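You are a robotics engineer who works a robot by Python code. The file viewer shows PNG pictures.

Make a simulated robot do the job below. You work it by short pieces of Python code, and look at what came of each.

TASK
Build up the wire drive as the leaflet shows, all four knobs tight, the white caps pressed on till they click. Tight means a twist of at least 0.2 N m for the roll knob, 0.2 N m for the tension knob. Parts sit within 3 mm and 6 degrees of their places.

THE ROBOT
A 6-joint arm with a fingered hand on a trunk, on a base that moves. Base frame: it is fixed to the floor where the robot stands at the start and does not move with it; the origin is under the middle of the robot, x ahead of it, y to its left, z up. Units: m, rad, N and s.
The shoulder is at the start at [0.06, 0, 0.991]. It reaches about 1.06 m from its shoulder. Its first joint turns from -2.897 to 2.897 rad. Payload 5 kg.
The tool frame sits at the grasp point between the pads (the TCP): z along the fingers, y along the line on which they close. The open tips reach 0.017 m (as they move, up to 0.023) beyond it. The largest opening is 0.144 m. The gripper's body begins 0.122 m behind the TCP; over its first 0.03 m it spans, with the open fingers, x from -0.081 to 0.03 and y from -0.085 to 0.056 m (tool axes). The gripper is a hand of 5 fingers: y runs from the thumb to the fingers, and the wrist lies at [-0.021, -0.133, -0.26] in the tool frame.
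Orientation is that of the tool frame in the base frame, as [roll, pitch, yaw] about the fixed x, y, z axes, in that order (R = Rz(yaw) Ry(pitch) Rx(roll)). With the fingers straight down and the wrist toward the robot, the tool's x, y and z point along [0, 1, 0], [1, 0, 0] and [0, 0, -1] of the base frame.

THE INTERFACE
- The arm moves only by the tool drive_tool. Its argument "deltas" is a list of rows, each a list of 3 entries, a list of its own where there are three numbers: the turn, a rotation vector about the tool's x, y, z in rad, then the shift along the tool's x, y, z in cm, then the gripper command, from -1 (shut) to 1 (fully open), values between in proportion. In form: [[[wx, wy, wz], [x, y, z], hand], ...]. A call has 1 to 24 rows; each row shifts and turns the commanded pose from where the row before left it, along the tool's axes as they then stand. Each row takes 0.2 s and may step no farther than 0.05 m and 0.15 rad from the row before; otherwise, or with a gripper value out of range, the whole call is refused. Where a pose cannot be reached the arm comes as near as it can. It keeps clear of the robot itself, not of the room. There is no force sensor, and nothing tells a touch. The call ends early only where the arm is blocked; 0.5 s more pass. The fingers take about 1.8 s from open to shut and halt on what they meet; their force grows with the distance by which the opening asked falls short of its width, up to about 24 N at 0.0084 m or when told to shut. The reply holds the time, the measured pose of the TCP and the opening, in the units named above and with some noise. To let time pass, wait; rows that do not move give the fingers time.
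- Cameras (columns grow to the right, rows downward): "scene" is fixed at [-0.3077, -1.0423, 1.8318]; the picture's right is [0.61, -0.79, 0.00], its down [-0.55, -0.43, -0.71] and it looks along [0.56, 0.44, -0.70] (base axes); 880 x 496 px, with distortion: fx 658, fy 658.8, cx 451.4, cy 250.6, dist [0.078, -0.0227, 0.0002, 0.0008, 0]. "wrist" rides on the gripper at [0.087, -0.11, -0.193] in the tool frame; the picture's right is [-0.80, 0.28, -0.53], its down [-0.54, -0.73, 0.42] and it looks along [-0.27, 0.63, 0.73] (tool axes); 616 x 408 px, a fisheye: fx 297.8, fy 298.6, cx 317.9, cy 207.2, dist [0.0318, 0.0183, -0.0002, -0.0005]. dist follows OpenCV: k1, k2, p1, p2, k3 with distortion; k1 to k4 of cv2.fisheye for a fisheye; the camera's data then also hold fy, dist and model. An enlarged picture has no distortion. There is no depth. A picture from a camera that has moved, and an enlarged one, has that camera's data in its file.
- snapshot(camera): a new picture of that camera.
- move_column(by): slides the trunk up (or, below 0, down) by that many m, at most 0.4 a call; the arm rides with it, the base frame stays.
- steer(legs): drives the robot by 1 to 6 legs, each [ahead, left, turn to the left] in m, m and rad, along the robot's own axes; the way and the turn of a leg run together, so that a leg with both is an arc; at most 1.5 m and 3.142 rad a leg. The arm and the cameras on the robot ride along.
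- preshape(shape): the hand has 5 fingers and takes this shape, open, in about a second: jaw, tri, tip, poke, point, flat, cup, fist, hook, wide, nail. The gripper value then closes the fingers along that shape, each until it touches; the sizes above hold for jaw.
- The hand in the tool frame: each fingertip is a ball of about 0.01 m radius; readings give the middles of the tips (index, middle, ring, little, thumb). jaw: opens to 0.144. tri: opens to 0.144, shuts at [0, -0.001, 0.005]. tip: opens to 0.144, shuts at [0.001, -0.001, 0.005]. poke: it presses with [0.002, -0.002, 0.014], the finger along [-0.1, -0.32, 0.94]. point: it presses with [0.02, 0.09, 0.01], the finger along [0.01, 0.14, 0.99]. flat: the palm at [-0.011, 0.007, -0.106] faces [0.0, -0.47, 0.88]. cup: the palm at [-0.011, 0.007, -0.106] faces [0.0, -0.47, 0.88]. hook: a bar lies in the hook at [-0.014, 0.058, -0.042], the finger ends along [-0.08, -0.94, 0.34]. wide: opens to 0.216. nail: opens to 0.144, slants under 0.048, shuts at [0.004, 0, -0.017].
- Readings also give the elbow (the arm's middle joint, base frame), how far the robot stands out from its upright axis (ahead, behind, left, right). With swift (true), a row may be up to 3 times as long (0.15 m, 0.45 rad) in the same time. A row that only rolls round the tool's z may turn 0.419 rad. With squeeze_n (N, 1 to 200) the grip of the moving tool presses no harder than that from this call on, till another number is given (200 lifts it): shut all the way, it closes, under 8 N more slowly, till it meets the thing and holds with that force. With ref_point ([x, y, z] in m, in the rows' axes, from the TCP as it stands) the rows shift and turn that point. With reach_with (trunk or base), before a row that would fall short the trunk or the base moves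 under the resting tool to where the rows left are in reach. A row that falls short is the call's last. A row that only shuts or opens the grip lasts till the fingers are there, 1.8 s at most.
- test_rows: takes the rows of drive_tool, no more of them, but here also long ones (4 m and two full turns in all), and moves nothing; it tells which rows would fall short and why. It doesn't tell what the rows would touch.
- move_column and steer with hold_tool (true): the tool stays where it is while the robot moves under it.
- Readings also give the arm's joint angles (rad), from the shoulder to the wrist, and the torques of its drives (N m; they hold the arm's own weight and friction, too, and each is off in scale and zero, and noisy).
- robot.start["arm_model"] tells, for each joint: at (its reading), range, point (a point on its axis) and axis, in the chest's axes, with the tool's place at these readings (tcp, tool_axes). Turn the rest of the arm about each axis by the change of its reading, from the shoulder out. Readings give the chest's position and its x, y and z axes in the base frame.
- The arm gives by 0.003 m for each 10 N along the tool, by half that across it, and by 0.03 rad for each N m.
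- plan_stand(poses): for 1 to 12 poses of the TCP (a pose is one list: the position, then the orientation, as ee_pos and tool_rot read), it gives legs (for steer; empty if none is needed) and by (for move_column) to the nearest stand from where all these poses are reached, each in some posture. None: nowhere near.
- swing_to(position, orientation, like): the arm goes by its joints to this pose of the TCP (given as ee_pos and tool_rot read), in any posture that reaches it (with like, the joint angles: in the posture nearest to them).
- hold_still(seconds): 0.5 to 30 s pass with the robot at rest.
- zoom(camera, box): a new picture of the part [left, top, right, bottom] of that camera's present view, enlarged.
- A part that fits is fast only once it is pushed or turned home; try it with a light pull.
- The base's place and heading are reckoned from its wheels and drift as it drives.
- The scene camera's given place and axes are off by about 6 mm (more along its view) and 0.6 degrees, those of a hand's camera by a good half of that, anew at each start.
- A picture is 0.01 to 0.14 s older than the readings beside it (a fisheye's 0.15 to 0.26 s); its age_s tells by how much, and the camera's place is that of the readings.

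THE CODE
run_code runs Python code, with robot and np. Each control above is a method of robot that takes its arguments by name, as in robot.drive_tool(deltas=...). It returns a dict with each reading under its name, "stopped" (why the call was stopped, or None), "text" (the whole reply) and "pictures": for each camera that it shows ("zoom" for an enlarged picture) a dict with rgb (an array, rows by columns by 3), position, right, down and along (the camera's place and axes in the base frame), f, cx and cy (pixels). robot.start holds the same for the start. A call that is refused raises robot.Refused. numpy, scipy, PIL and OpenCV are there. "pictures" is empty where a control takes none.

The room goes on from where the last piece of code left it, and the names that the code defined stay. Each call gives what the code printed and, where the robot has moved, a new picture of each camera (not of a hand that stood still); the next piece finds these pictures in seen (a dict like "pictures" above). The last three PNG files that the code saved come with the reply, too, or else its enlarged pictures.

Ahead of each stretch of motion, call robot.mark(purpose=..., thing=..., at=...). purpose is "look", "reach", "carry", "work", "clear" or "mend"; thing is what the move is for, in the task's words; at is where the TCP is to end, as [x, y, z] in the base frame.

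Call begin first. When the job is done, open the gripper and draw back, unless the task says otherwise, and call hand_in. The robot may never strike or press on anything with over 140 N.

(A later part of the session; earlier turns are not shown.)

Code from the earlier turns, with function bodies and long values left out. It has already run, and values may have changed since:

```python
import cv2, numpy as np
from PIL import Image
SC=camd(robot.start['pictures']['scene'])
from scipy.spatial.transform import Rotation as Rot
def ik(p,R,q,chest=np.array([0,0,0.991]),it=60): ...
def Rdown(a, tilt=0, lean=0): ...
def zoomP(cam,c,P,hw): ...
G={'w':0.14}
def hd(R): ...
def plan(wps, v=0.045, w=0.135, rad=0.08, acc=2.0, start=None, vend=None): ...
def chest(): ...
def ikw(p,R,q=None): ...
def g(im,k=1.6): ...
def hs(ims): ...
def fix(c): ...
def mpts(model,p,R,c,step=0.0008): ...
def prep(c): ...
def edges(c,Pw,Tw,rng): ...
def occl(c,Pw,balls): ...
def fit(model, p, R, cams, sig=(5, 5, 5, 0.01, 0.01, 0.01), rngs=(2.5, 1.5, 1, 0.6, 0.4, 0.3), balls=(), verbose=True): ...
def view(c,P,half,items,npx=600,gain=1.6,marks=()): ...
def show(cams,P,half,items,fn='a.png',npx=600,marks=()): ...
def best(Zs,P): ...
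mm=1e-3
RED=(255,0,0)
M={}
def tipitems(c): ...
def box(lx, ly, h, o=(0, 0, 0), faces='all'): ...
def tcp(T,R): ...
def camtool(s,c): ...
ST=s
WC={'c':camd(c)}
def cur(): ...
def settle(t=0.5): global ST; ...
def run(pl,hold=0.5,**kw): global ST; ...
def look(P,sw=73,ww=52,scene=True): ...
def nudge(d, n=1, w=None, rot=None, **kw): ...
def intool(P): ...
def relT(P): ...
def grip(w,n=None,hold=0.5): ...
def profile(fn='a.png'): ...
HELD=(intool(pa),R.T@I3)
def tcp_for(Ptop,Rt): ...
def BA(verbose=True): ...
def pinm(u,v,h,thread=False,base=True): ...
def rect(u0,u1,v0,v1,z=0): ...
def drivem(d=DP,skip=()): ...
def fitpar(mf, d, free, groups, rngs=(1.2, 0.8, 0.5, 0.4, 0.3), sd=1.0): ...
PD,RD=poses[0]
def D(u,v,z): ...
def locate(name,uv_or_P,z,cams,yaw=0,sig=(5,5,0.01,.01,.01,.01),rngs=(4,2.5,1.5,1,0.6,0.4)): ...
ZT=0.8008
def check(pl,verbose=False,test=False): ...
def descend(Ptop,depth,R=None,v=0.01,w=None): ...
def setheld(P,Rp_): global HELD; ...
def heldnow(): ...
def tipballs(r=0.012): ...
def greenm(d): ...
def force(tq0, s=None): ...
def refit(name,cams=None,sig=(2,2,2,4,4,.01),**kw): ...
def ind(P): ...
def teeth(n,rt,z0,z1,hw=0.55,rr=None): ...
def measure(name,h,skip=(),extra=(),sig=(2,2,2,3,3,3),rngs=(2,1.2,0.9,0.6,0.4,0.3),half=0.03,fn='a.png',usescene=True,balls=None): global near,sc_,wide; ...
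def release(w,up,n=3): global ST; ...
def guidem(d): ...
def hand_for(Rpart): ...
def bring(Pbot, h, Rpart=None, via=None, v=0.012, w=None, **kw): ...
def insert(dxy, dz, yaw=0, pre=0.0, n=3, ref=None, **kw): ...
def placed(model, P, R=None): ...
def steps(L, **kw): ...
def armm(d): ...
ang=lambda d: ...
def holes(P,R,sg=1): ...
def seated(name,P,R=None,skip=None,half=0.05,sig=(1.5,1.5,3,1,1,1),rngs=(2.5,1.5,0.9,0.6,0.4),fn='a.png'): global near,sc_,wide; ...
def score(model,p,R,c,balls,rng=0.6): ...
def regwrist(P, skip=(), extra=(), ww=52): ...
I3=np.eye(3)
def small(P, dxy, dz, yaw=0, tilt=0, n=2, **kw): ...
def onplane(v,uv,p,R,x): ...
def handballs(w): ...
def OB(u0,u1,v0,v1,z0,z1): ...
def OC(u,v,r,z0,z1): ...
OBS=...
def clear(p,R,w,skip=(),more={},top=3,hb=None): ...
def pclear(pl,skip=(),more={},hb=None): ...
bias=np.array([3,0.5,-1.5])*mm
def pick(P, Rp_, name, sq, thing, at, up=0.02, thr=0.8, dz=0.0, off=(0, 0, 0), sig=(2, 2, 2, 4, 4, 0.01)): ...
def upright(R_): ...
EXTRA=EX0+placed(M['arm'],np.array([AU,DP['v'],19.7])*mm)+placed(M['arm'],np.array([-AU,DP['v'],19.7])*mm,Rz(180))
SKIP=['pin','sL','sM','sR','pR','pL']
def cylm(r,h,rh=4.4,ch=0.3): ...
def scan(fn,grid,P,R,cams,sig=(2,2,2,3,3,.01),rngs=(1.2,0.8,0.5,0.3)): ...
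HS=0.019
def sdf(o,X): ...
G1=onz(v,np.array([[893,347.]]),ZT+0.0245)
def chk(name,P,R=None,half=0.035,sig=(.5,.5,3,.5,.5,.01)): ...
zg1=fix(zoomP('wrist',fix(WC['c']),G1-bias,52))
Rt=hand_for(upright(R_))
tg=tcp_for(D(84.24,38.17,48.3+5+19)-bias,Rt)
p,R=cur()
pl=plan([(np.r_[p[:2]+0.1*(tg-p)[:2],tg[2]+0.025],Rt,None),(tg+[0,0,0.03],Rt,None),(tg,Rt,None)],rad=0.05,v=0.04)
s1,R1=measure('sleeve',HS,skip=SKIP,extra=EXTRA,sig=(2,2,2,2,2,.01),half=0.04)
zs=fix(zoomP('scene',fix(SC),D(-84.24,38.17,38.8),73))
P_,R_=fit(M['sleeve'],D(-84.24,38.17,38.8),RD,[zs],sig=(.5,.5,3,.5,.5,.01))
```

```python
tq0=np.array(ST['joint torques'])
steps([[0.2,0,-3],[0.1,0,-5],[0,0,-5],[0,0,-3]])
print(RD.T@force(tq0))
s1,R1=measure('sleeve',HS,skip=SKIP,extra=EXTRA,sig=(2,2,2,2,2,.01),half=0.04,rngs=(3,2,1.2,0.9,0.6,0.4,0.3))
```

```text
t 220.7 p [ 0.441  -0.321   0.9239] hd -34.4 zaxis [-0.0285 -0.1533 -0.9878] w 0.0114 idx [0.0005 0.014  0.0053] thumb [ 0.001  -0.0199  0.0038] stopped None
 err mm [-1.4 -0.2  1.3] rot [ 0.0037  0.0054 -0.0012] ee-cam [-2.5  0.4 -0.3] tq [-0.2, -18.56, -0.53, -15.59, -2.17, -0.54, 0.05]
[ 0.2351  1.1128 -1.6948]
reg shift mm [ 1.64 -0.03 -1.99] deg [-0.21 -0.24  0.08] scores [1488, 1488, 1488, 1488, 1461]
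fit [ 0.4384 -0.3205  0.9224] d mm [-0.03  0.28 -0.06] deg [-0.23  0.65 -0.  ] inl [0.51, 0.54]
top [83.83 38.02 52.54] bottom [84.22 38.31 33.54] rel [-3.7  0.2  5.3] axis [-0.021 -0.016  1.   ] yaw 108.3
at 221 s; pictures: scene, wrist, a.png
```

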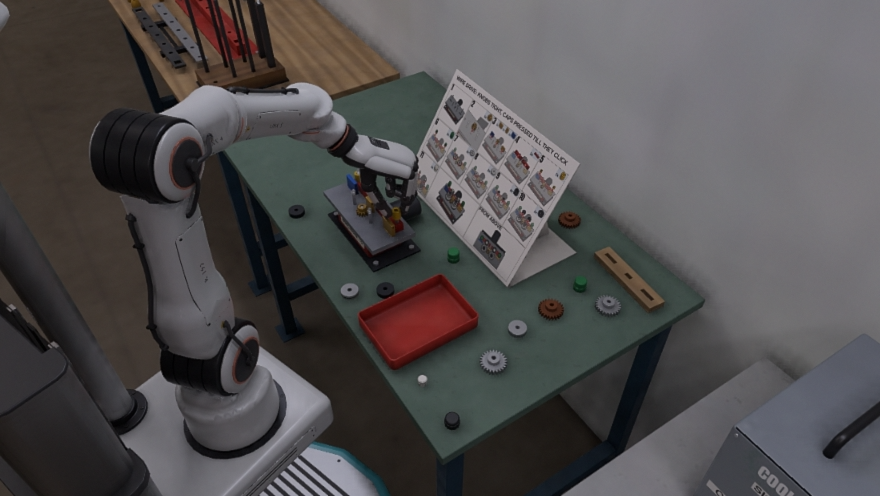

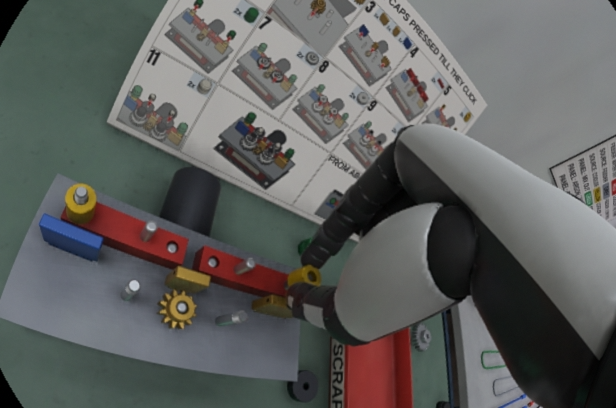

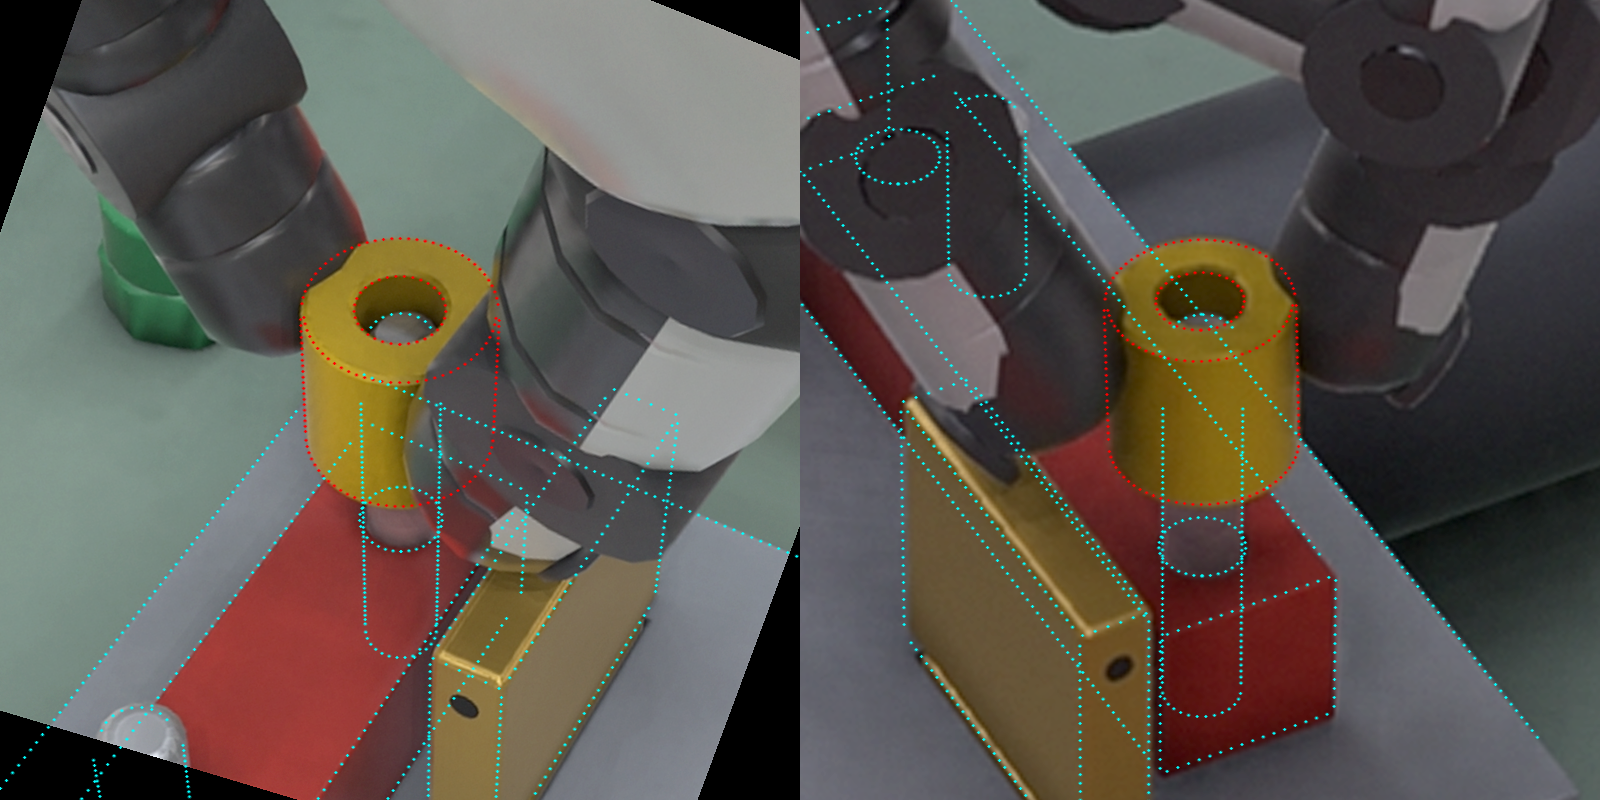

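```python
print([ (j['range']) for j in robot.start['arm_model']['joints']] if 'joints' in robot.start['arm_model'] else robot.start['arm_model'])
cp,cR=chest()
def sweep(T,h0,h1,tilt=0,lean=-4,q=None,step=8,dz=0):
    q=ikw(tcp(T,Rdown(-30,tilt,lean))-[0,0,dz],Rdown(-30,tilt,lean))[0] if q is None else q;out={}
    for hs_ in (np.arange(-30,h0+1,step),np.arange(-30,h1-1,-step)):
        qq=q.copy()
        for h in hs_:
            R=Rdown(h,tilt,lean);q2,e,sv=ik(cR.T@(tcp(T,R)-[0,0,dz]-cp),cR.T@R,qq,np.zeros(3));out[h]=(q2,e,np.abs(q2-qq).max());qq=q2
    return out
for n,T in (('L',D(-84.24,38.17,55)),('R',D(84.24,38.17,55))):
    print(n)
    for h,(q,e,dq) in sorted(sweep(T,130,-230).items(),reverse=True)[::2]: print(h,q.round(2),round(e,4),round(dq,2))
```

```text
{'at': [1.79926, 0.11467, 0.0, 1.32732, -0.17907, 2.27888, -2.5028], 'range': [[-2.86234, 2.86234], [-1.46608, 2.05949], [0.0, 0.0], [0.03491, 2.56563], [-2.86234, 2.86234], [-2.86234, 2.86234], [-3.00197, 3.00197]], 'point': [[0.0604, 0.0007, -0.1714], [0.0605, 0.0008, 0.0002], [0.0578, -0.0109, 0.1056], [0.0428, -0.0762, 0.3472], [0.0144, -0.1981, 0.403], [-0.0482, -0.4676, 0.4391], [-0.0061, -0.4676, 0.3831]], 'axis': [[-0.0005, -0.0008, -1.0], [0.974, -0.2264, -0.0003], [0.0, 0.0, 0.0], [0.974, -0.2264, -0.0003], [-0.2245, -0.9659, 0.1293], [0.7131, -0.6955, -0.0886], [0.6014, -0.0008, -0.799]], 'slides': [False, False, False, False, False, False, False], 'tcp': [0.085, -0.4465, 0.1788], 'tool_axes': [[0.0002, 1.0, -0.0009], [1.0, -0.0002, -0.0005], [-0.0005, -0.0009, -1.0]]}
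L
130 [-0.16  0.68  0.    1.13 -0.12  2.12 -2.86] 0.0 0.15
114 [-0.13  0.56  0.    1.32  0.1   1.83 -2.57] 0.0 0.14
98 [-0.11  0.45  0.    1.49  0.29  1.56 -2.3 ] 0.0 0.13
82 [-0.11  0.33  0.    1.66  0.44  1.29 -2.04] 0.0 0.13
66 [-0.13  0.22  0.    1.81  0.55  1.02 -1.76] 0.0 0.16
50 [-0.17  0.13  0.    1.93  0.58  0.75 -1.42] 0.0 0.23
34 [-0.25  0.06  0.    2.01  0.41  0.51 -0.89] 0.0 0.39
18 [-0.34  0.03  0.    2.05 -0.16  0.41 -0.03] 0.0 0.44
2 [-0.44  0.03  0.    2.04 -0.75  0.55  0.73] 0.0 0.22
-14 [-0.53  0.08  0.    1.98 -1.01  0.8   1.1 ] 0.0 0.14
-30 [-0.59  0.16  0.    1.88 -1.12  1.08  1.29] 0.0 0.0
-46 [-0.63  0.26  0.    1.75 -1.18  1.36  1.4 ] 0.0 0.14
-62 [-0.64  0.37  0.    1.6  -1.21  1.63  1.46] 0.0 0.14
-78 [-0.63  0.49  0.    1.43 -1.25  1.9   1.5 ] 0.0 0.14
-94 [-0.6   0.61  0.    1.24 -1.31  2.18  1.51] 0.0 0.14
-110 [-0.56  0.73  0.    1.06 -1.42  2.49  1.47] 0.0 0.16
-126 [-0.54  1.07  0.    0.45 -2.86  2.86 -0.06] 0.3997 1.48
-142 [-0.89  2.06  0.    0.03 -2.33  2.45 -3.  ] 0.6352 0.54
-158 [-1.06  2.06  0.    0.03 -2.35  2.31 -3.  ] 0.6869 0.09
-174 [-1.09  2.06  0.    0.03 -2.44  2.45 -3.  ] 0.7144 0.05
-190 [-1.1   2.06  0.    0.03 -2.52  2.56 -3.  ] 0.7374 0.06
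-206 [-1.09  2.06  0.    0.03 -2.62  2.7  -3.  ] 0.7555 0.07
-222 [-1.06  2.06  0.    0.03 -2.74  2.86 -3.  ] 0.7674 0.08
R
130 [ 0.09  0.49  0.    1.43 -0.27  2.18 -3.  ] 0.0476 0.11
114 [ 0.14  0.41  0.    1.55 -0.05  1.96 -2.88] 0.0 0.13
98 [ 0.18  0.32  0.    1.68  0.15  1.74 -2.62] 0.0 0.12
82 [ 0.21  0.21  0.    1.82  0.32  1.51 -2.37] 0.0 0.12
66 [ 0.21  0.1   0.    1.96  0.47  1.27 -2.12] 0.0 0.13
50 [ 0.19 -0.01  0.    2.09  0.58  1.02 -1.84] 0.0 0.16
34 [ 0.14 -0.11  0.    2.19  0.61  0.76 -1.48] 0.0 0.24
18 [ 0.05 -0.19  0.    2.27  0.44  0.51 -0.94] 0.0 0.42
2 [-0.07 -0.23  0.    2.3  -0.17  0.41 -0.01] 0.0 0.46
-14 [-0.19 -0.22  0.    2.29 -0.79  0.56  0.79] 0.0 0.22
-30 [-0.3  -0.16  0.    2.24 -1.05  0.83  1.16] 0.0 0.0
-46 [-0.37 -0.07  0.    2.15 -1.14  1.1   1.36] 0.0 0.14
-62 [-0.41  0.04  0.    2.03 -1.18  1.36  1.48] 0.0 0.13
-78 [-0.42  0.15  0.    1.9  -1.19  1.6   1.57] 0.0 0.12
-94 [-0.4   0.26  0.    1.76 -1.2   1.83  1.63] 0.0 0.11
-110 [-0.37  0.36  0.    1.62 -1.21  2.05  1.69] 0.0 0.11
-126 [-0.32  0.45  0.    1.49 -1.21  2.26  1.74] 0.0 0.1
-142 [-0.26  0.53  0.    1.38 -1.21  2.45  1.8 ] 0.0 0.09
-158 [-0.2   0.58  0.    1.29 -1.19  2.59  1.9 ] 0.0 0.07
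-174 [-0.14  0.61  0.    1.25 -1.09  2.66  2.06] 0.0 0.1
-190 [-0.07  0.61  0.    1.25 -0.9   2.61  2.33] 0.0 0.14
-206 [-0.01  0.58  0.    1.29 -0.64  2.47  2.65] 0.0 0.16
-222 [ 0.06  0.53  0.    1.37 -0.39  2.28  2.97] 0.0 0.16
at 221 s; pictures: none, as the robot has not moved
```

```python
OBS['slR']=OC(84.24,38.17,9.6,19.7,39.2)
def knobm(r,h1,h,rt=11.0,rf=13.6):
    return [('c',(r-0.6)*mm,-1.0*mm,'back'),('c',rt*mm,0,'all'),('s',r*mm,-2.5*mm,-(h1-1)*mm),('c',r*mm,-h1*mm,'front'),('c',rf*mm,-(h-0.3)*mm,'front')]
zs=fix(zoomP('scene',fix(SC),G1,73))
out=[]
for r in (12.6,12.9,13.2):
  for h1 in (12.5,13.5,14.5):
    for h in (23,24,25):
        m=knobm(r,h1,h,rt=r-2.2,rf=r+0.6);P=np.r_[G1[:2],ZT+h*mm]
        P_,_=fit(m,P,I3,[zs],sig=(3,3,.01,.01,.01,.01),rngs=(2,1,0.6,0.4),verbose=False)
        P2,_=fit(m,P_-bias,I3,[zg1],sig=(3,3,.3,.01,.01,.01),rngs=(4,2,1,0.6,0.4),verbose=False)
        out.append((round(score(m,P_,I3,zs,[])/len(mpts(m,P_,I3,zs)[0]),2),round(score(m,P2,I3,zg1,[])/len(mpts(m,P2,I3,zg1)[0]),2),r,h1,h,P_,P2))
out.sort(key=lambda o:-(o[0]+o[1]))
for o in out[:6]:print(o)
_,_,r,h1,h,G1,P2=out[0];m=knobm(r,h1,h,rt=r-2.2,rf=r+0.6)
Image.fromarray(np.hstack([view(zs,G1-[0,0,0.012],0.025,[(m,G1,I3,RED)],700),view(zg1,P2-[0,0,0.012],0.025,[(m,P2,I3,RED)],700)])).save('a.png')
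for h in (30,45,60,75,90,105):
    R=Rdown(h,0,-4);p=tcp(G1-[0,0,0.009],R)
    print(h,clear(p,R,0.04,skip=['table','green1'],top=2),np.round(ikw(p,R,np.array([0.3,0.2,0,2,0.6,0.9,-1.7]))[0],2))
```

```text
(0.61, 0.74, 12.9, 12.5, 25, array([ 0.4949, -0.431 ,  0.8258]), array([ 0.4941, -0.43  ,  0.8272]))
(0.61, 0.72, 12.9, 13.5, 25, array([ 0.4951, -0.4308,  0.8258]), array([ 0.4941, -0.4303,  0.8272]))
(0.56, 0.76, 12.6, 13.5, 25, array([ 0.495 , -0.4309,  0.8258]), array([ 0.494 , -0.43  ,  0.8275]))
(0.57, 0.74, 12.9, 14.5, 23, array([ 0.4966, -0.4297,  0.8238]), array([ 0.4947, -0.4311,  0.8252]))
(0.64, 0.65, 12.9, 14.5, 25, array([ 0.4949, -0.431 ,  0.8258]), array([ 0.4941, -0.4303,  0.8272]))
(0.52, 0.74, 12.6, 14.5, 25, array([ 0.4947, -0.4312,  0.8258]), array([ 0.494 , -0.4301,  0.8274]))
30 [(21.5, 'ring', 'leaf'), (23.3, 'thumb', 'tray')] [ 0.35  0.25  0.    2.08  0.91  0.7  -1.92]
45 [(18.3, 'lit', 'leaf'), (31.0, 'thumb', 'tray')] [ 0.38  0.33  0.    1.96  0.74  0.94 -2.11]
60 [(17.9, 'lit', 'leaf'), (40.7, 'thumb', 'tray')] [ 0.39  0.42  0.    1.82  0.56  1.18 -2.3 ]
75 [(21.1, 'lit', 'leaf'), (44.6, 'idx', 'plate')] [ 0.38  0.52  0.    1.68  0.38  1.4  -2.48]
90 [(25.8, 'lit', 'leaf'), (35.2, 'idx', 'plate')] [ 0.36  0.61  0.    1.53  0.2   1.62 -2.68]
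105 [(18.0, 'wrist', 'leaf'), (29.4, 'idx', 'plate')] [ 0.32  0.7   0.    1.38  0.    1.84 -2.9 ]
at 221 s; pictures: a.png
```

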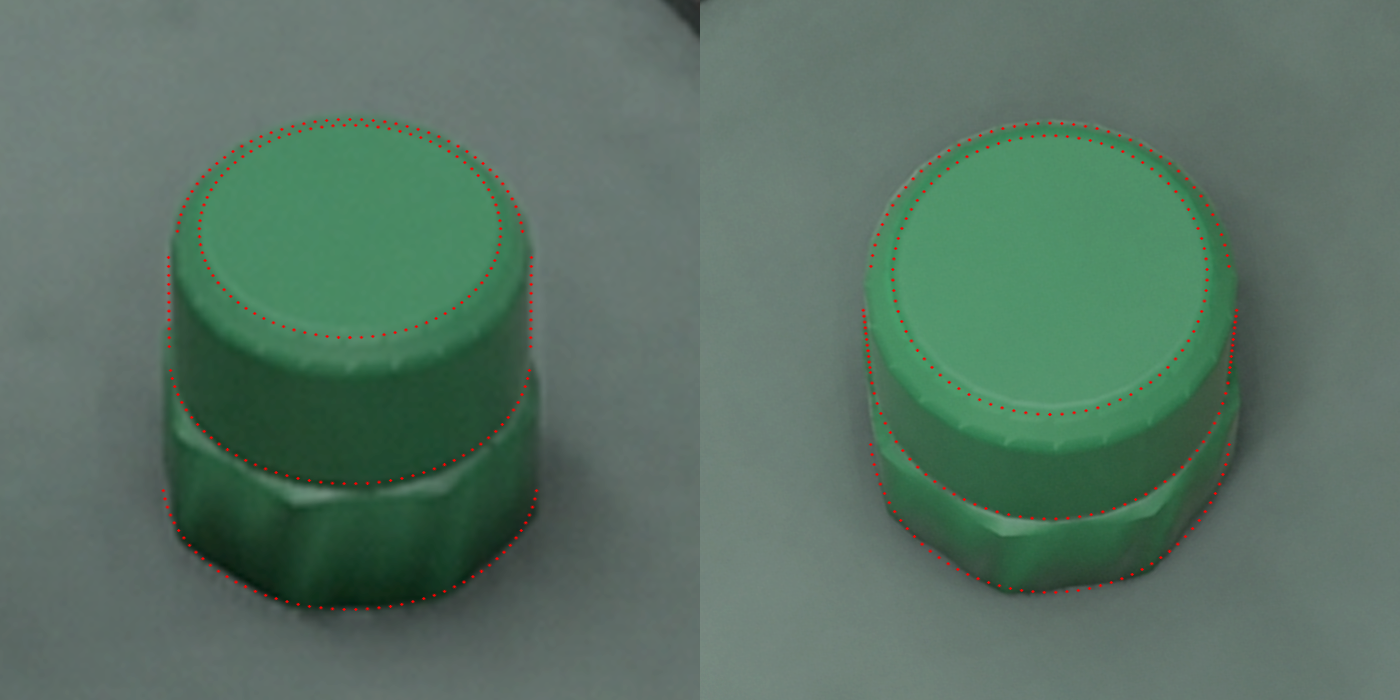

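```python
M['green']=knobm(12.8,13,24.6,10.6,13.4);HG=0.0246;G1=np.array([0.495,-0.4309,ZT+HG])
p,R=cur()
Rg=Rdown(50,0,-4);hov=tcp(G1+[0,0,0.026],Rg)-bias*[0.5,0,1]
w0=G['w'];G['w']=0.029
def mid(Ra_,Rb_,t): return Ra_@Rot.from_rotvec(Rot.from_matrix(Ra_.T@Rb_).as_rotvec()*t).as_matrix()
pl=plan([(p+[0,0,0.045],mid(R,Rg,0.1),0.034),(np.r_[hov[:2],p[2]+0.035],mid(R,Rg,0.75),0.04),(hov,Rg,None)],rad=0.04,w=0.125)
G['w']=w0
ok=check(pl);pclear(pl,skip=['gR','slR'])
if ok:
    robot.mark(purpose='clear',thing='right yellow sleeve',at=list(p+[0,0,0.045]))
    release(0.029,0)
    robot.mark(purpose='reach',thing='right green tension knob',at=list(tcp(G1-[0,0,0.009],Rg)))
    run(pl)
    cams=look(G1,scene=False)
    g1,_=fit(M['green'],G1-bias*[0.5,0,1],I3,cams,sig=(6,6,1,.01,.01,.01),rngs=(6,4,2.5,1.5,1,0.6,0.4),balls=tipballs());print(relT(g1))
    Image.fromarray(np.hstack([view(cams[0],g1,0.05,[(M['green'],g1,I3,RED)],700),chk('sleeve',D(84.24,38.17,38.8))])).save('a.png')
```

```text
rows 14 ikerr 0.0000 maxdq 0.45 sv 0.056 q4 1.90..2.16 q [ 0.39  0.3   0.    1.9   0.61  1.08 -2.11] leaf ('tip', np.float64(0.043))
least clearance [((8.3, 'thumb', 'tR'), 0), ((9.6, 'thumb', 'tR'), 0), ((16.7, 'thumb', 'tR'), 1)]
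t 226.1 p [ 0.4912 -0.4329  0.8601] hd 49.6 zaxis [ 0.0425  0.0557 -0.9975] w 0.0392 idx [0.0005 0.0302 0.0059] thumb [-0.0008 -0.0322  0.0051] stopped None
 err mm [-3.3 -2.1  2.4] rot [ 0.0025  0.0026 -0.0059] ee-cam [-1.8 -0.2  0.4] tq [0.01, -25.79, -0.31, -13.52, 1.68, 1.13, 0.0]
fit [ 0.4942 -0.4346  0.8272] d mm [ 0.71 -3.69  0.27] deg [-0.  0. -0.] inl [0.66]
[  4.019   -1.6393 -28.1186]
fit [ 0.4385 -0.321   0.9089] d mm [ 0.09 -0.13  0.25] deg [ 0.13  0.04 -0.  ] inl [0.58]
sleeve top at [84.33 38.29 39.05]
at 226 s; pictures: scene, wrist, a.png
```

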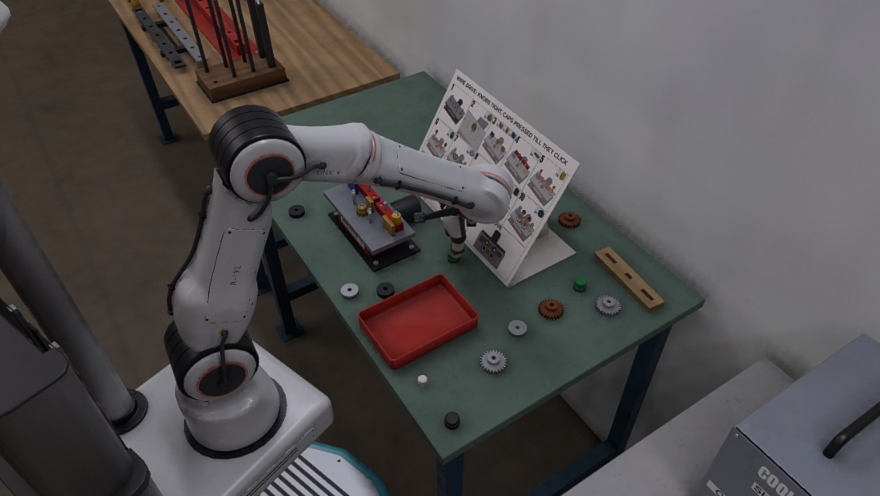

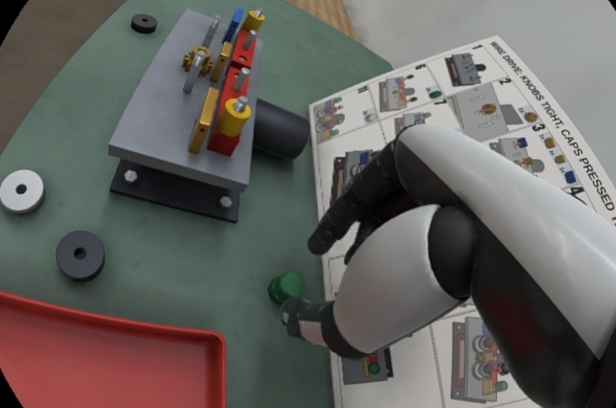

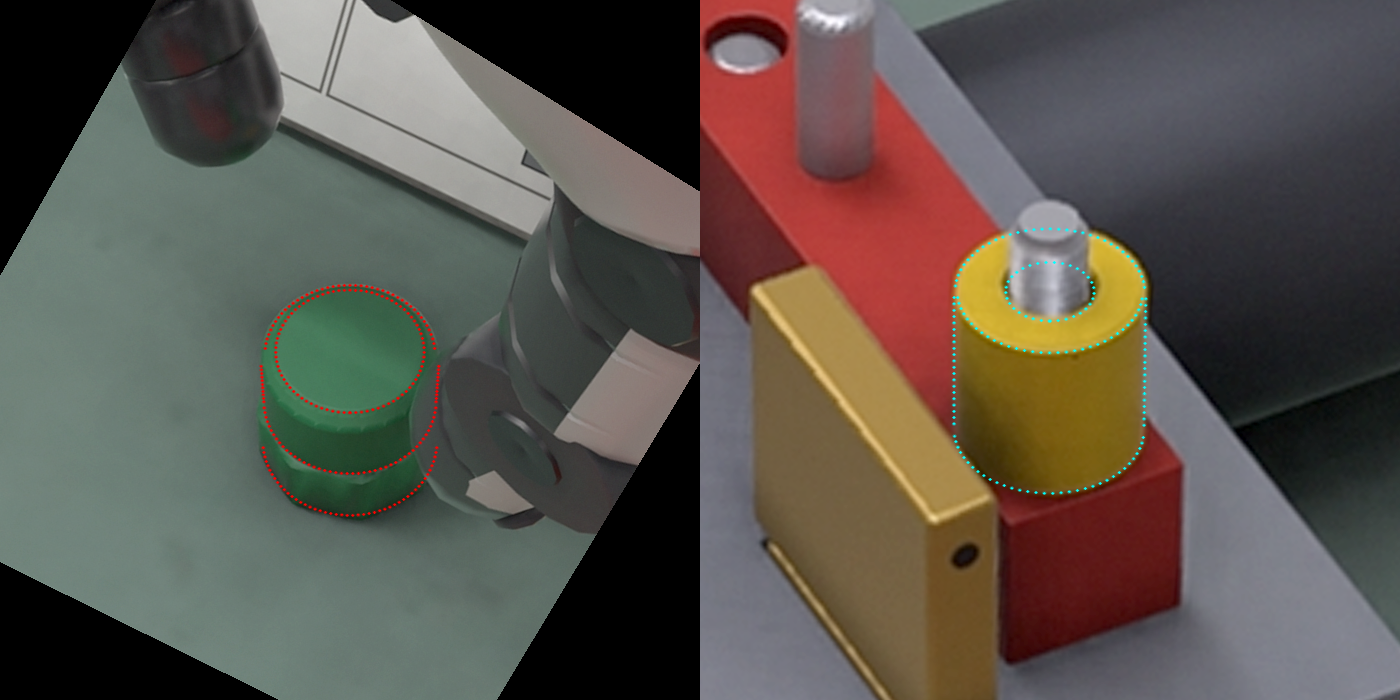

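```python
def aimoff(R=None,lat=1.0,y=2.0):
    R=cur()[1] if R is None else R;e=np.r_[R[:2,1],0];e/=np.linalg.norm(e);return (np.array([-e[1],e[0],0])*lat+e*y)*mm
def rel2(P):
    R=cur()[1];e=np.r_[R[:2,1],0];e/=np.linalg.norm(e);d=relT(P);return np.array([d@np.array([-e[1],e[0],0]),d@e,d[2]]).round(2)
d=relT(g1)*mm+aimoff()
descend(g1+aimoff()-np.r_[0.2*d[:2],0],0.009)
cams=look(g1,scene=False)
g1,_=fit(M['green'],g1,I3,cams,sig=(4,4,1.5,.01,.01,.01),rngs=(4,2.5,1.5,1,0.6,0.4),balls=tipballs());print('lat,y,z',rel2(g1))
show(cams,g1-[0,0,0.01],0.04,[(M['green'],g1,I3,RED)],npx=700)
```

```text
t 228.1 p [ 0.4952 -0.4291  0.8218] hd 49.7 zaxis [ 0.0401  0.057  -0.9976] w 0.0392 idx [0.0005 0.0302 0.0059] thumb [-0.0008 -0.0322  0.0051] stopped None
 err mm [ 0.4  3.4 -1.2] rot [0.0013 0.0024 0.001 ] ee-cam [-1.2 -1.7  0.7] tq [-0.03, -26.63, -0.59, -13.17, 1.59, 1.29, -0.01]
fit [ 0.4925 -0.4325  0.8281] d mm [-1.71  2.09  0.94] deg [ 0.  0. -0.] inl [0.65]
lat,y,z [-0.86 -3.63 11.13]
at 228 s; pictures: scene, wrist, a.png
```

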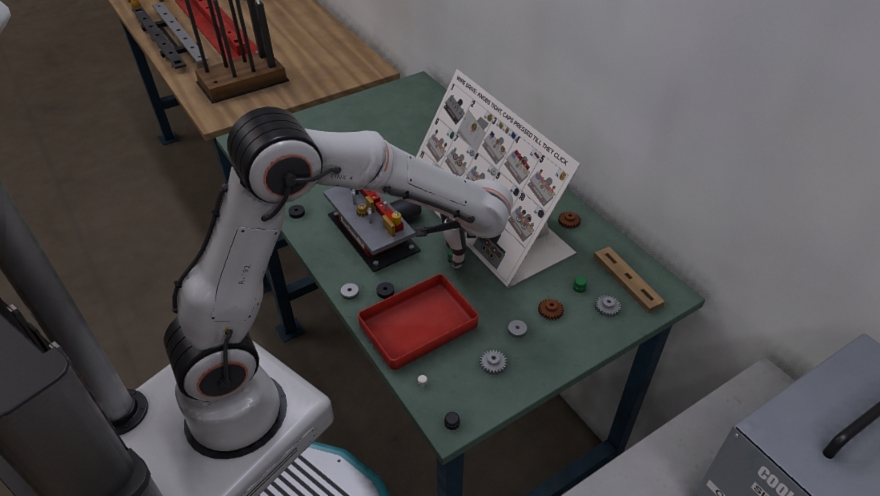

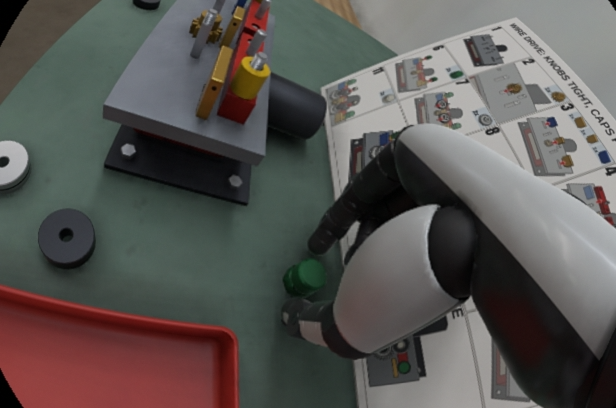

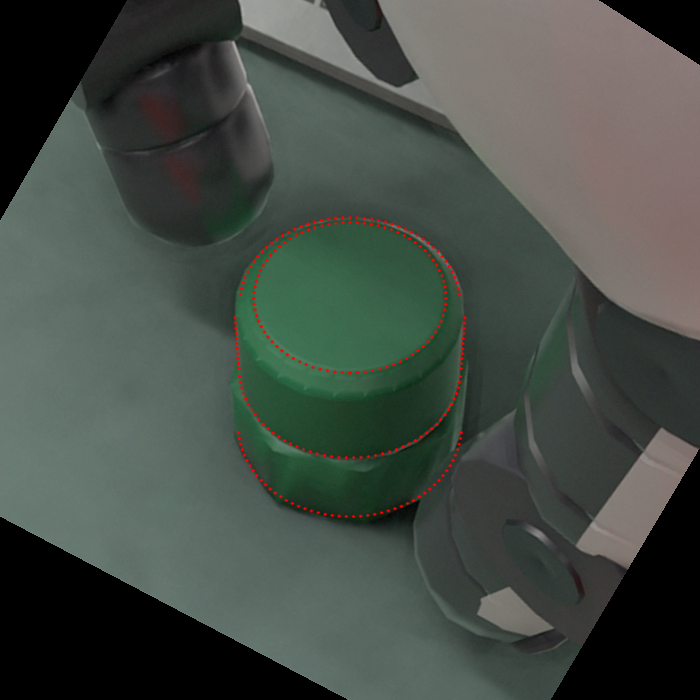

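```python
g1,Rg1=pick(g1,I3,'green',12,'right green tension knob',D(84.24,38.17,56),thr=2,off=tuple(aimoff()));print(rel2(g1))
```

```text
t 229.6 p [ 0.4952 -0.4291  0.8216] hd 49.7 zaxis [ 0.0401  0.057  -0.9976] w 0.0217 idx [0.0013 0.0184 0.005 ] thumb [-0.0001 -0.0217  0.004 ] stopped None
 err mm [ 0.  -0.  -0.2] rot [ 0.  0. -0.] ee-cam [-1.2 -1.8  0.8] tq [0.1, -26.84, -0.34, -13.33, 1.66, 1.32, 0.01]
t 231.1 p [ 0.4951 -0.4303  0.843 ] hd 49.7 zaxis [ 0.0405  0.0588 -0.9974] w 0.0216 idx [0.0013 0.0184 0.005 ] thumb [ 0.0012 -0.0213  0.0042] stopped None
 err mm [-0.  -1.2  1.3] rot [ 0.0018 -0.0004  0.0005] ee-cam [-0.3 -0.9 -0.7] tq [0.12, -25.46, -0.63, -13.47, 1.67, 1.22, -0.04]
fit [ 0.4926 -0.4334  0.8495] d mm [0.13 0.32 0.28] deg [1.68 0.76 0.  ] inl [0.58]
rel [-1.5708 -3.0299 11.3943] axis [ 0.0128 -0.0312  0.9994]
[-0.76 -3.33 11.39]
at 231 s; pictures: scene, wrist, a.png
```

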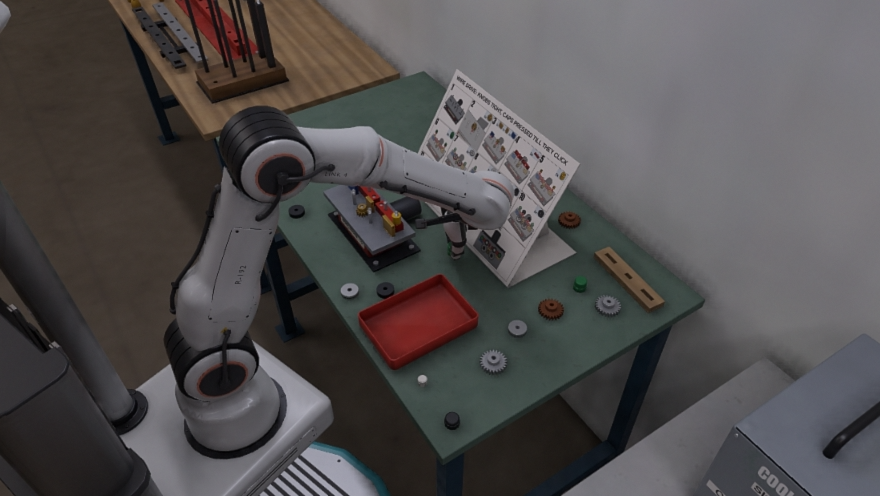

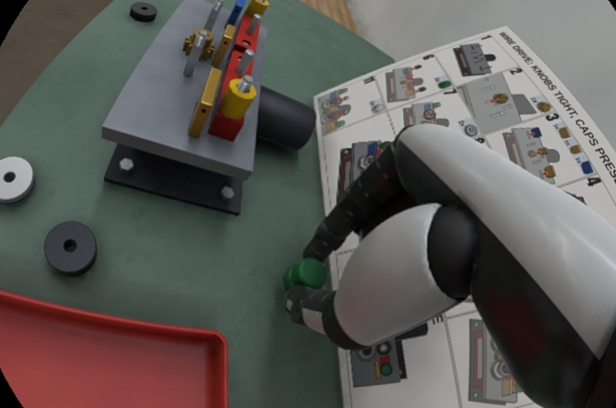

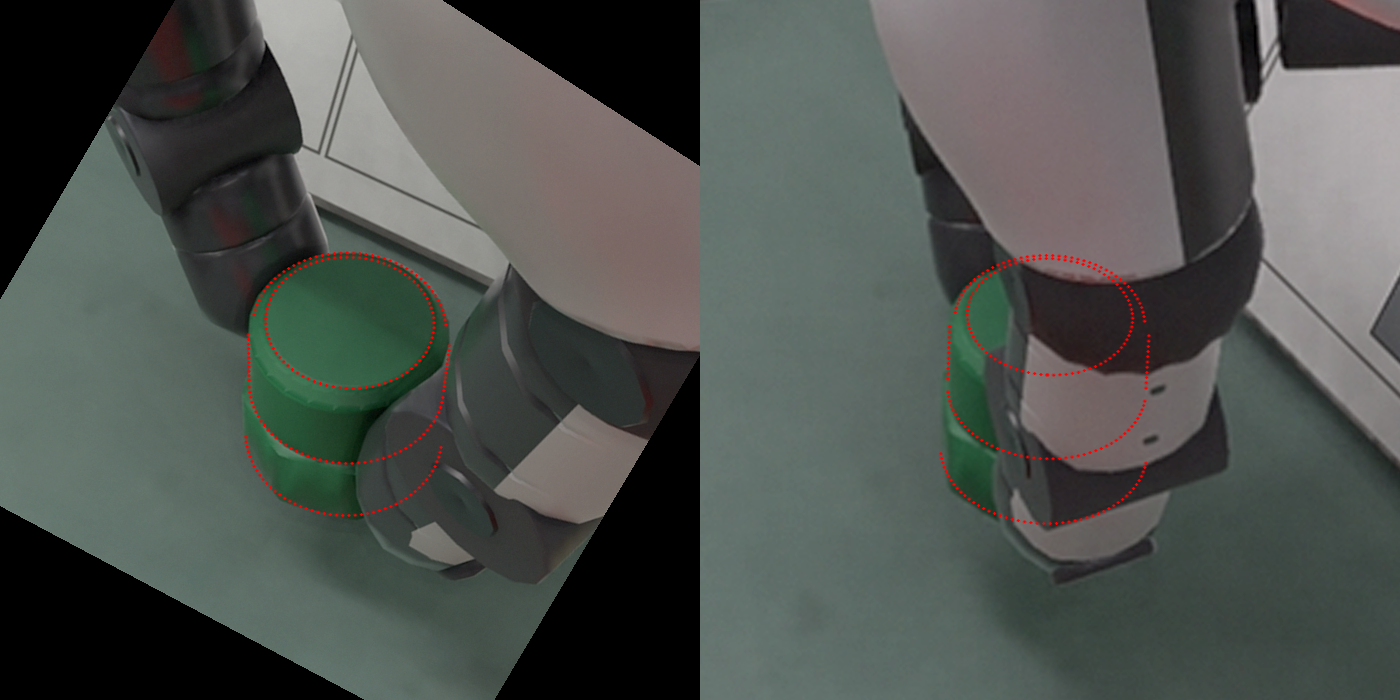

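```python
P_,R_=heldnow();R_=mid(R_,upright(R_),0.5);setheld(P_,R_)
def partR(h):
    # upright part axes for which the hand has heading h
    P_,R_=heldnow();Ru=upright(R_);Rt=hand_for(Ru);Q=Rot.from_rotvec(RD[:,2]*np.radians(h-hd(Rt))).as_matrix();return Q@Ru
Rt=hand_for(partR(102));print(hd(Rt),Rt[:,2])
tg=tcp_for(D(84.24,38.17,48.3+6+24.6)-np.array([1.5,0,-1.5])*mm,Rt);p,R=cur()
pl=plan([(np.r_[p[:2]+0.1*(tg-p)[:2],tg[2]+0.02],mid(R,Rt,0.45),None),(tg+[0,0,0.028],Rt,None),(tg,Rt,None)],rad=0.05,v=0.04)
ok=check(pl);pclear(pl,skip=['green1'])
print(np.array([ind(a+b@HELD[0]) for a,b in zip(pl['P'],pl['R'])]).round(0))
del OBS['green1']
if ok:
    run(pl)
    EXTRA=EXTRA+placed(M['sleeve'],np.array([-84.24,38.17,39.1])*mm)+placed(M['sleeve'],np.array([84.24,38.17,39.1])*mm)
    SKIP=['pin','sL','sM','sR','pR','pL','tL','tR']
    EXTRA=EXTRA+[('s',4*mm,40*mm,46*mm,[s*84.24*mm,38.17*mm]) for s in (-1,1)]
    g1,Rg1=measure('green',HG,skip=SKIP,extra=EXTRA,sig=(2,2,1,1.5,1.5,.01),rngs=(3,2,1.2,0.9,0.6,0.4,0.3),half=0.04)
```

```text
102.00752528515851 [-0.0054  0.0661 -0.9978]
rows 10 ikerr 0.0000 maxdq 0.18 sv 0.112 q4 1.59..1.88 q [ 0.16  0.31  0.    1.65  0.1   1.8  -2.67] leaf ('tip', np.float64(0.041))
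least clearance [((12.4, 'thumb', 'tR'), 9), ((16.7, 'thumb', 'tR'), 9), ((21.1, 'thumb', 'tR'), 8)]
[[174. 125. -20.]
 [174. 124. -11.]
 [172. 123.  18.]
 [169. 120.  55.]
 [161. 112.  84.]
 [147.  99.  99.]
 [129.  81. 104.]
 [109.  61. 106.]
 [ 96.  48. 105.]
 [ 85.  37.  90.]
 [ 85.  37.  80.]]
t 234.1 p [ 0.4361 -0.3165  0.9414] hd 101.8 zaxis [-0.0024  0.0679 -0.9977] w 0.0216 idx [0.0013 0.0184 0.005 ] thumb [ 0.0012 -0.0213  0.0042] stopped None
 err mm [-0.1  0.6 -2.3] rot [ 0.0018 -0.0028 -0.0037] ee-cam [ 1.7 -1.4  0.2] tq [0.21, -26.28, -0.44, -13.55, 1.84, 2.03, -0.01]
reg shift mm [ 1.21  2.01 -1.24] deg [-0.17 -0.01  0.12] scores [1229, 1228, 1226, 1212, 1205]
fit [ 0.4382 -0.3176  0.9453] d mm [ 0.23  0.83 -1.39] deg [ 0.39 -0.31 -0.  ] inl [0.42, 0.32]
top [81.05 36.9  75.48] bottom [80.86 37.05 50.88] rel [ 1.4 -2.2 10. ] axis [ 0.008 -0.006  1.   ] yaw 160.4
at 234 s; pictures: scene, wrist, a.png
```

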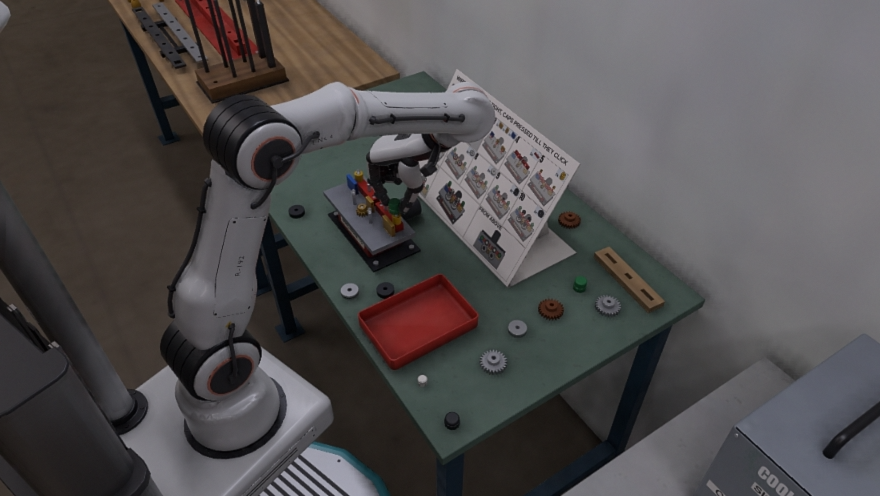

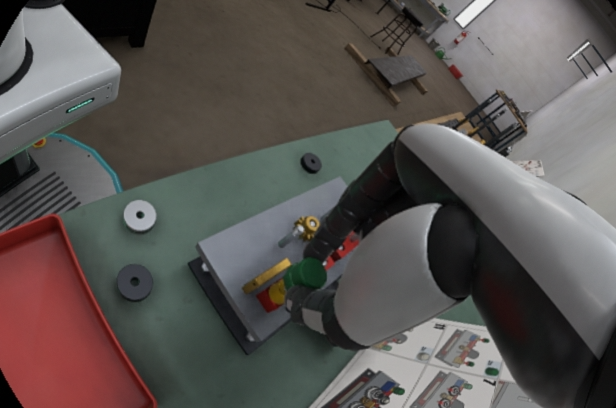

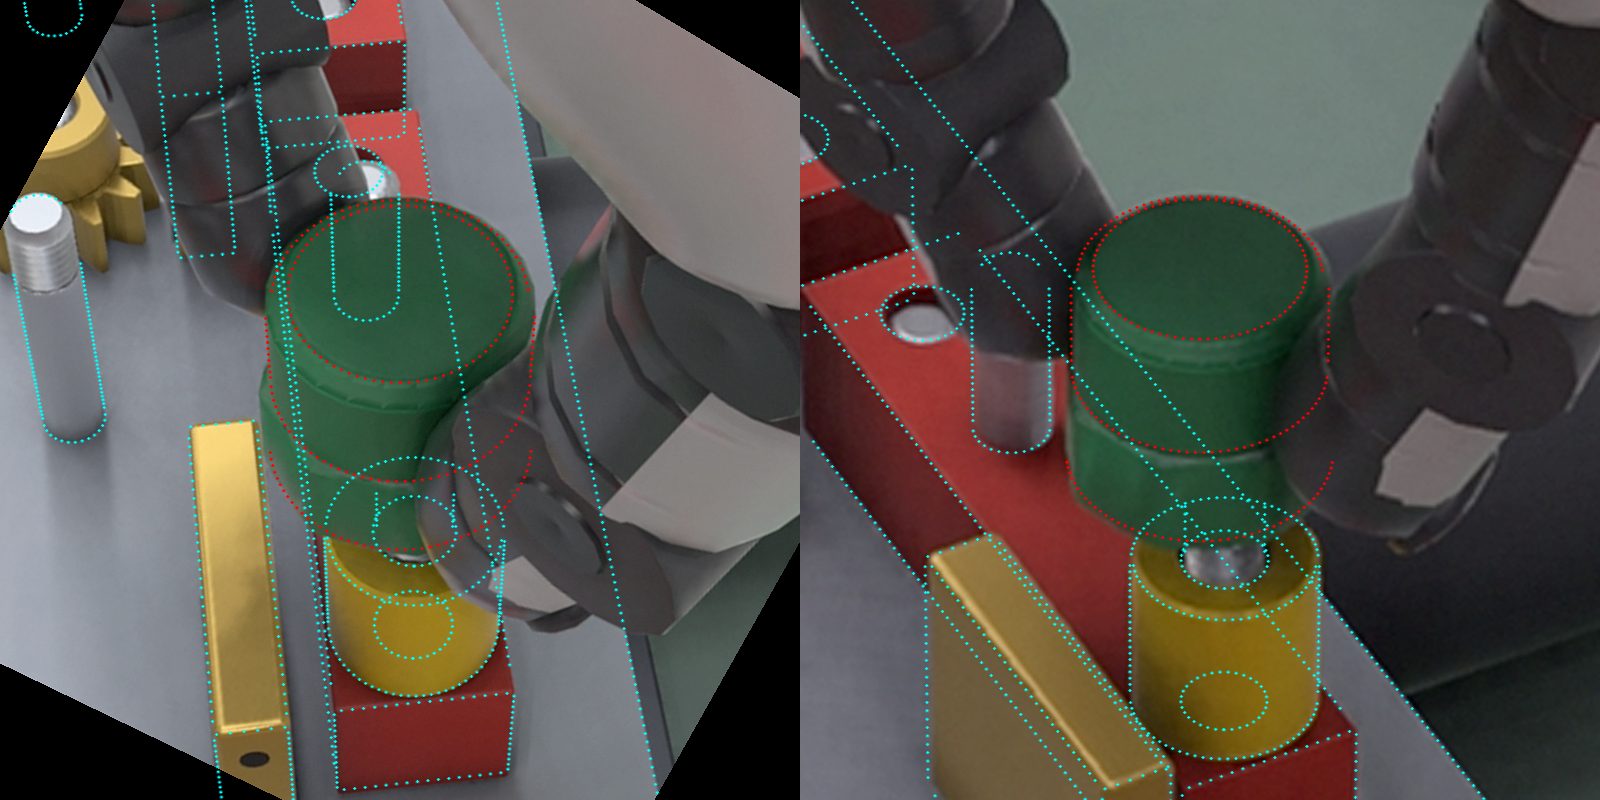

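```python
steps([[2.0,0.65,-0.4],[1.1,0.35,-0.6]])
g1,Rg1=measure('green',HG,skip=SKIP,extra=EXTRA,sig=(2,2,.6,1.5,1.5,.01),half=0.04);print(rel2(g1))
```

```text
t 235.0 p [ 0.4359 -0.3197  0.9406] hd 101.8 zaxis [-0.002   0.0669 -0.9978] w 0.0216 idx [0.0013 0.0184 0.005 ] thumb [ 0.0012 -0.0213  0.0042] stopped None
 err mm [-1.3 -2.   1.5] rot [ 0.0021 -0.0001 -0.0022] ee-cam [-0.5 -0.6  0.3] tq [-0.26, -25.76, -0.63, -13.84, 1.9, 1.99, 0.02]
reg shift mm [ 0.53  2.75 -1.33] deg [-0.12  0.03  0.13] scores [1214, 1213, 1207, 404, 370]
fit [ 0.4376 -0.3198  0.9443] d mm [ 0.13  0.17 -0.17] deg [ 0.75  0.13 -0.  ] inl [0.52, 0.33]
top [83.42 36.98 74.43] bottom [82.94 36.98 49.83] rel [ 1.6 -2.1  9.9] axis [0.019 0.    1.   ] yaw 160.4
[-1.12 -2.34  9.87]
at 235 s; pictures: scene, wrist, a.png
```

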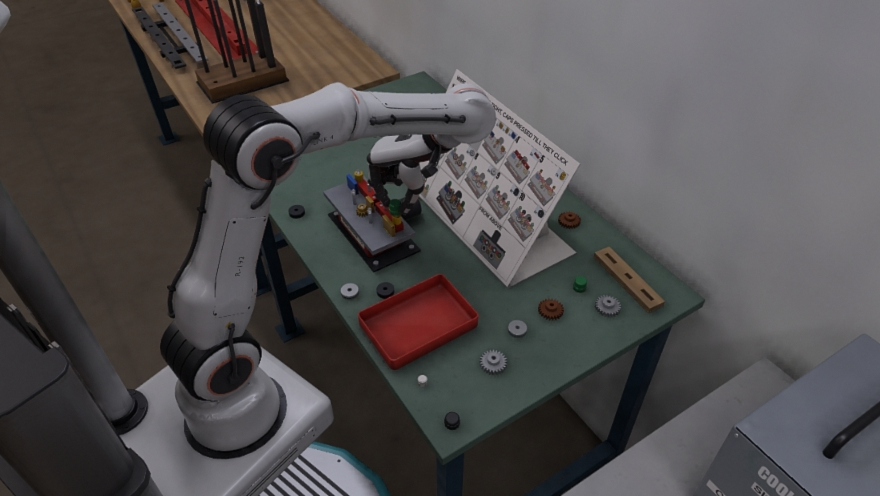

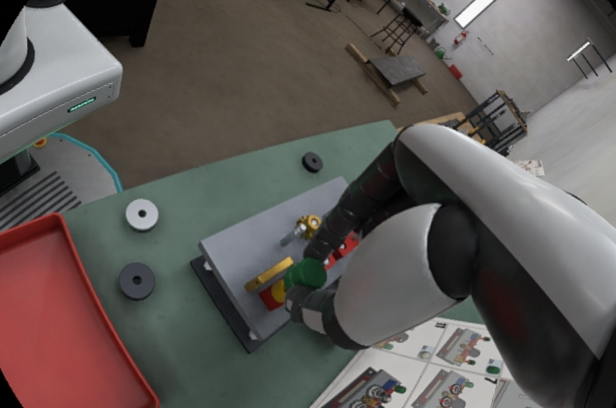

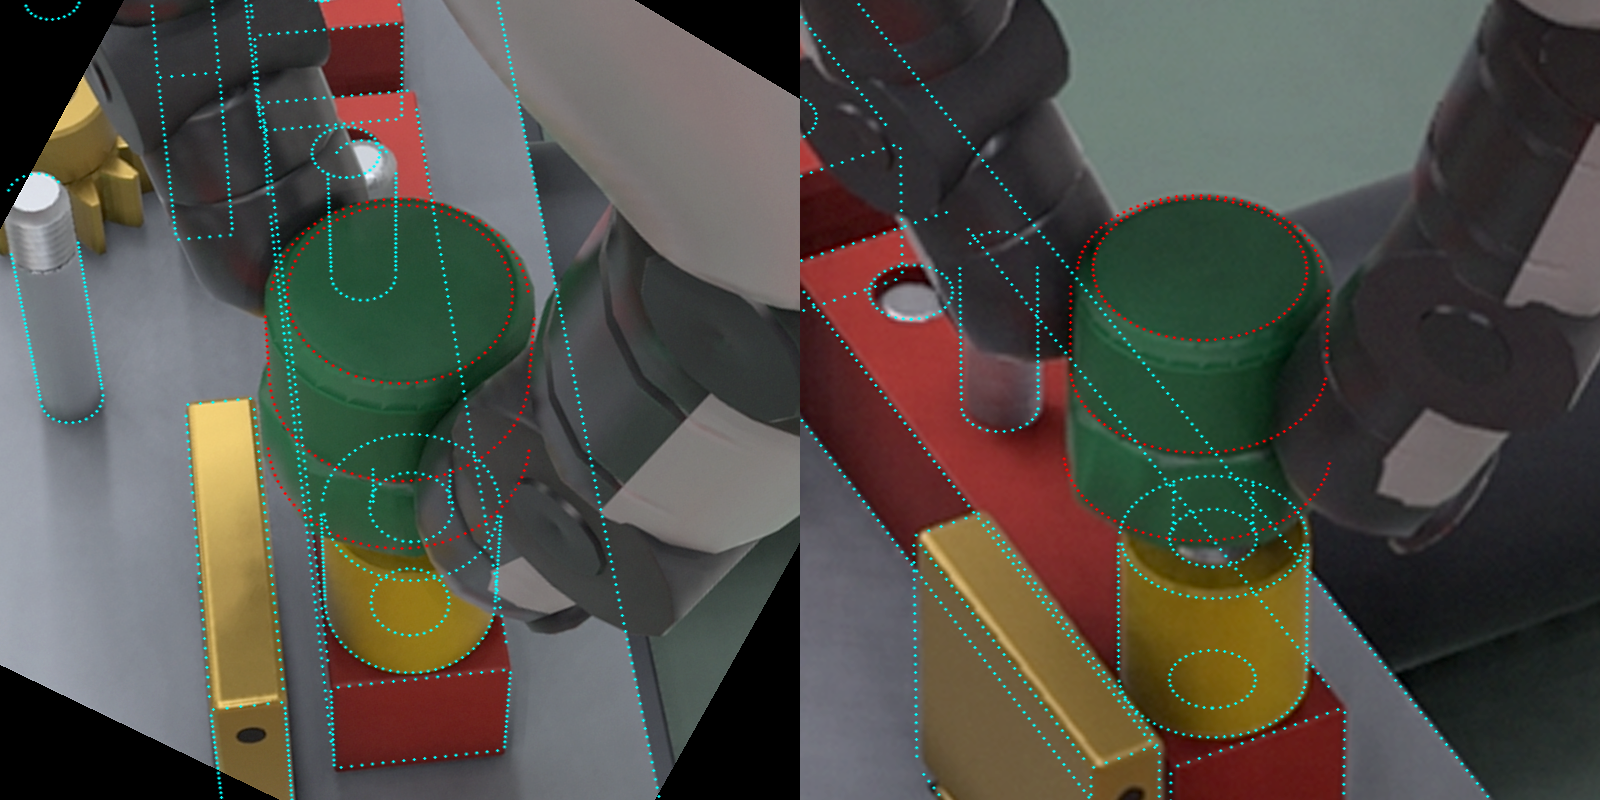

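```python
tq0=np.array(ST['joint torques'])
steps([[1.1,1.15,-0.3],[0,0,-2.2],[0,0,-2.7]])
print(RD.T@force(tq0))
g1,Rg1=measure('green',HG,skip=SKIP,extra=EXTRA,sig=(2,2,1,2,2,.01),half=0.04);print(rel2(g1))
```

```text
t 236.4 p [ 0.4367 -0.3226  0.9359] hd 101.9 zaxis [-0.0022  0.0654 -0.9979] w 0.0216 idx [0.0013 0.0184 0.005 ] thumb [-0.0003 -0.0217  0.0038] stopped None
 err mm [-0.5 -4.3  1.8] rot [ 0.0005 -0.0004 -0.0006] ee-cam [-0.7  0.1 -0.4] tq [1.02, -24.9, -0.33, -12.81, 1.23, 1.7, 0.04]
[-2.5581  0.6887  1.5802]
reg shift mm [ 0.48  4.08 -0.7 ] deg [-0.05 -0.02  0.04] scores [1192, 1189, 726, 414, 380]
fit [ 0.4385 -0.3204  0.9402] d mm [ 0.2   1.02 -0.  ] deg [-0.21  0.37 -0.  ] inl [0.51, 0.34]
top [83.67 38.03 70.33] bottom [83.33 37.92 45.74] rel [ 1.8 -1.   9.9] axis [0.014 0.004 1.   ] yaw 160.4
[-1.52 -1.38  9.87]
at 236 s; pictures: scene, wrist, a.png
```

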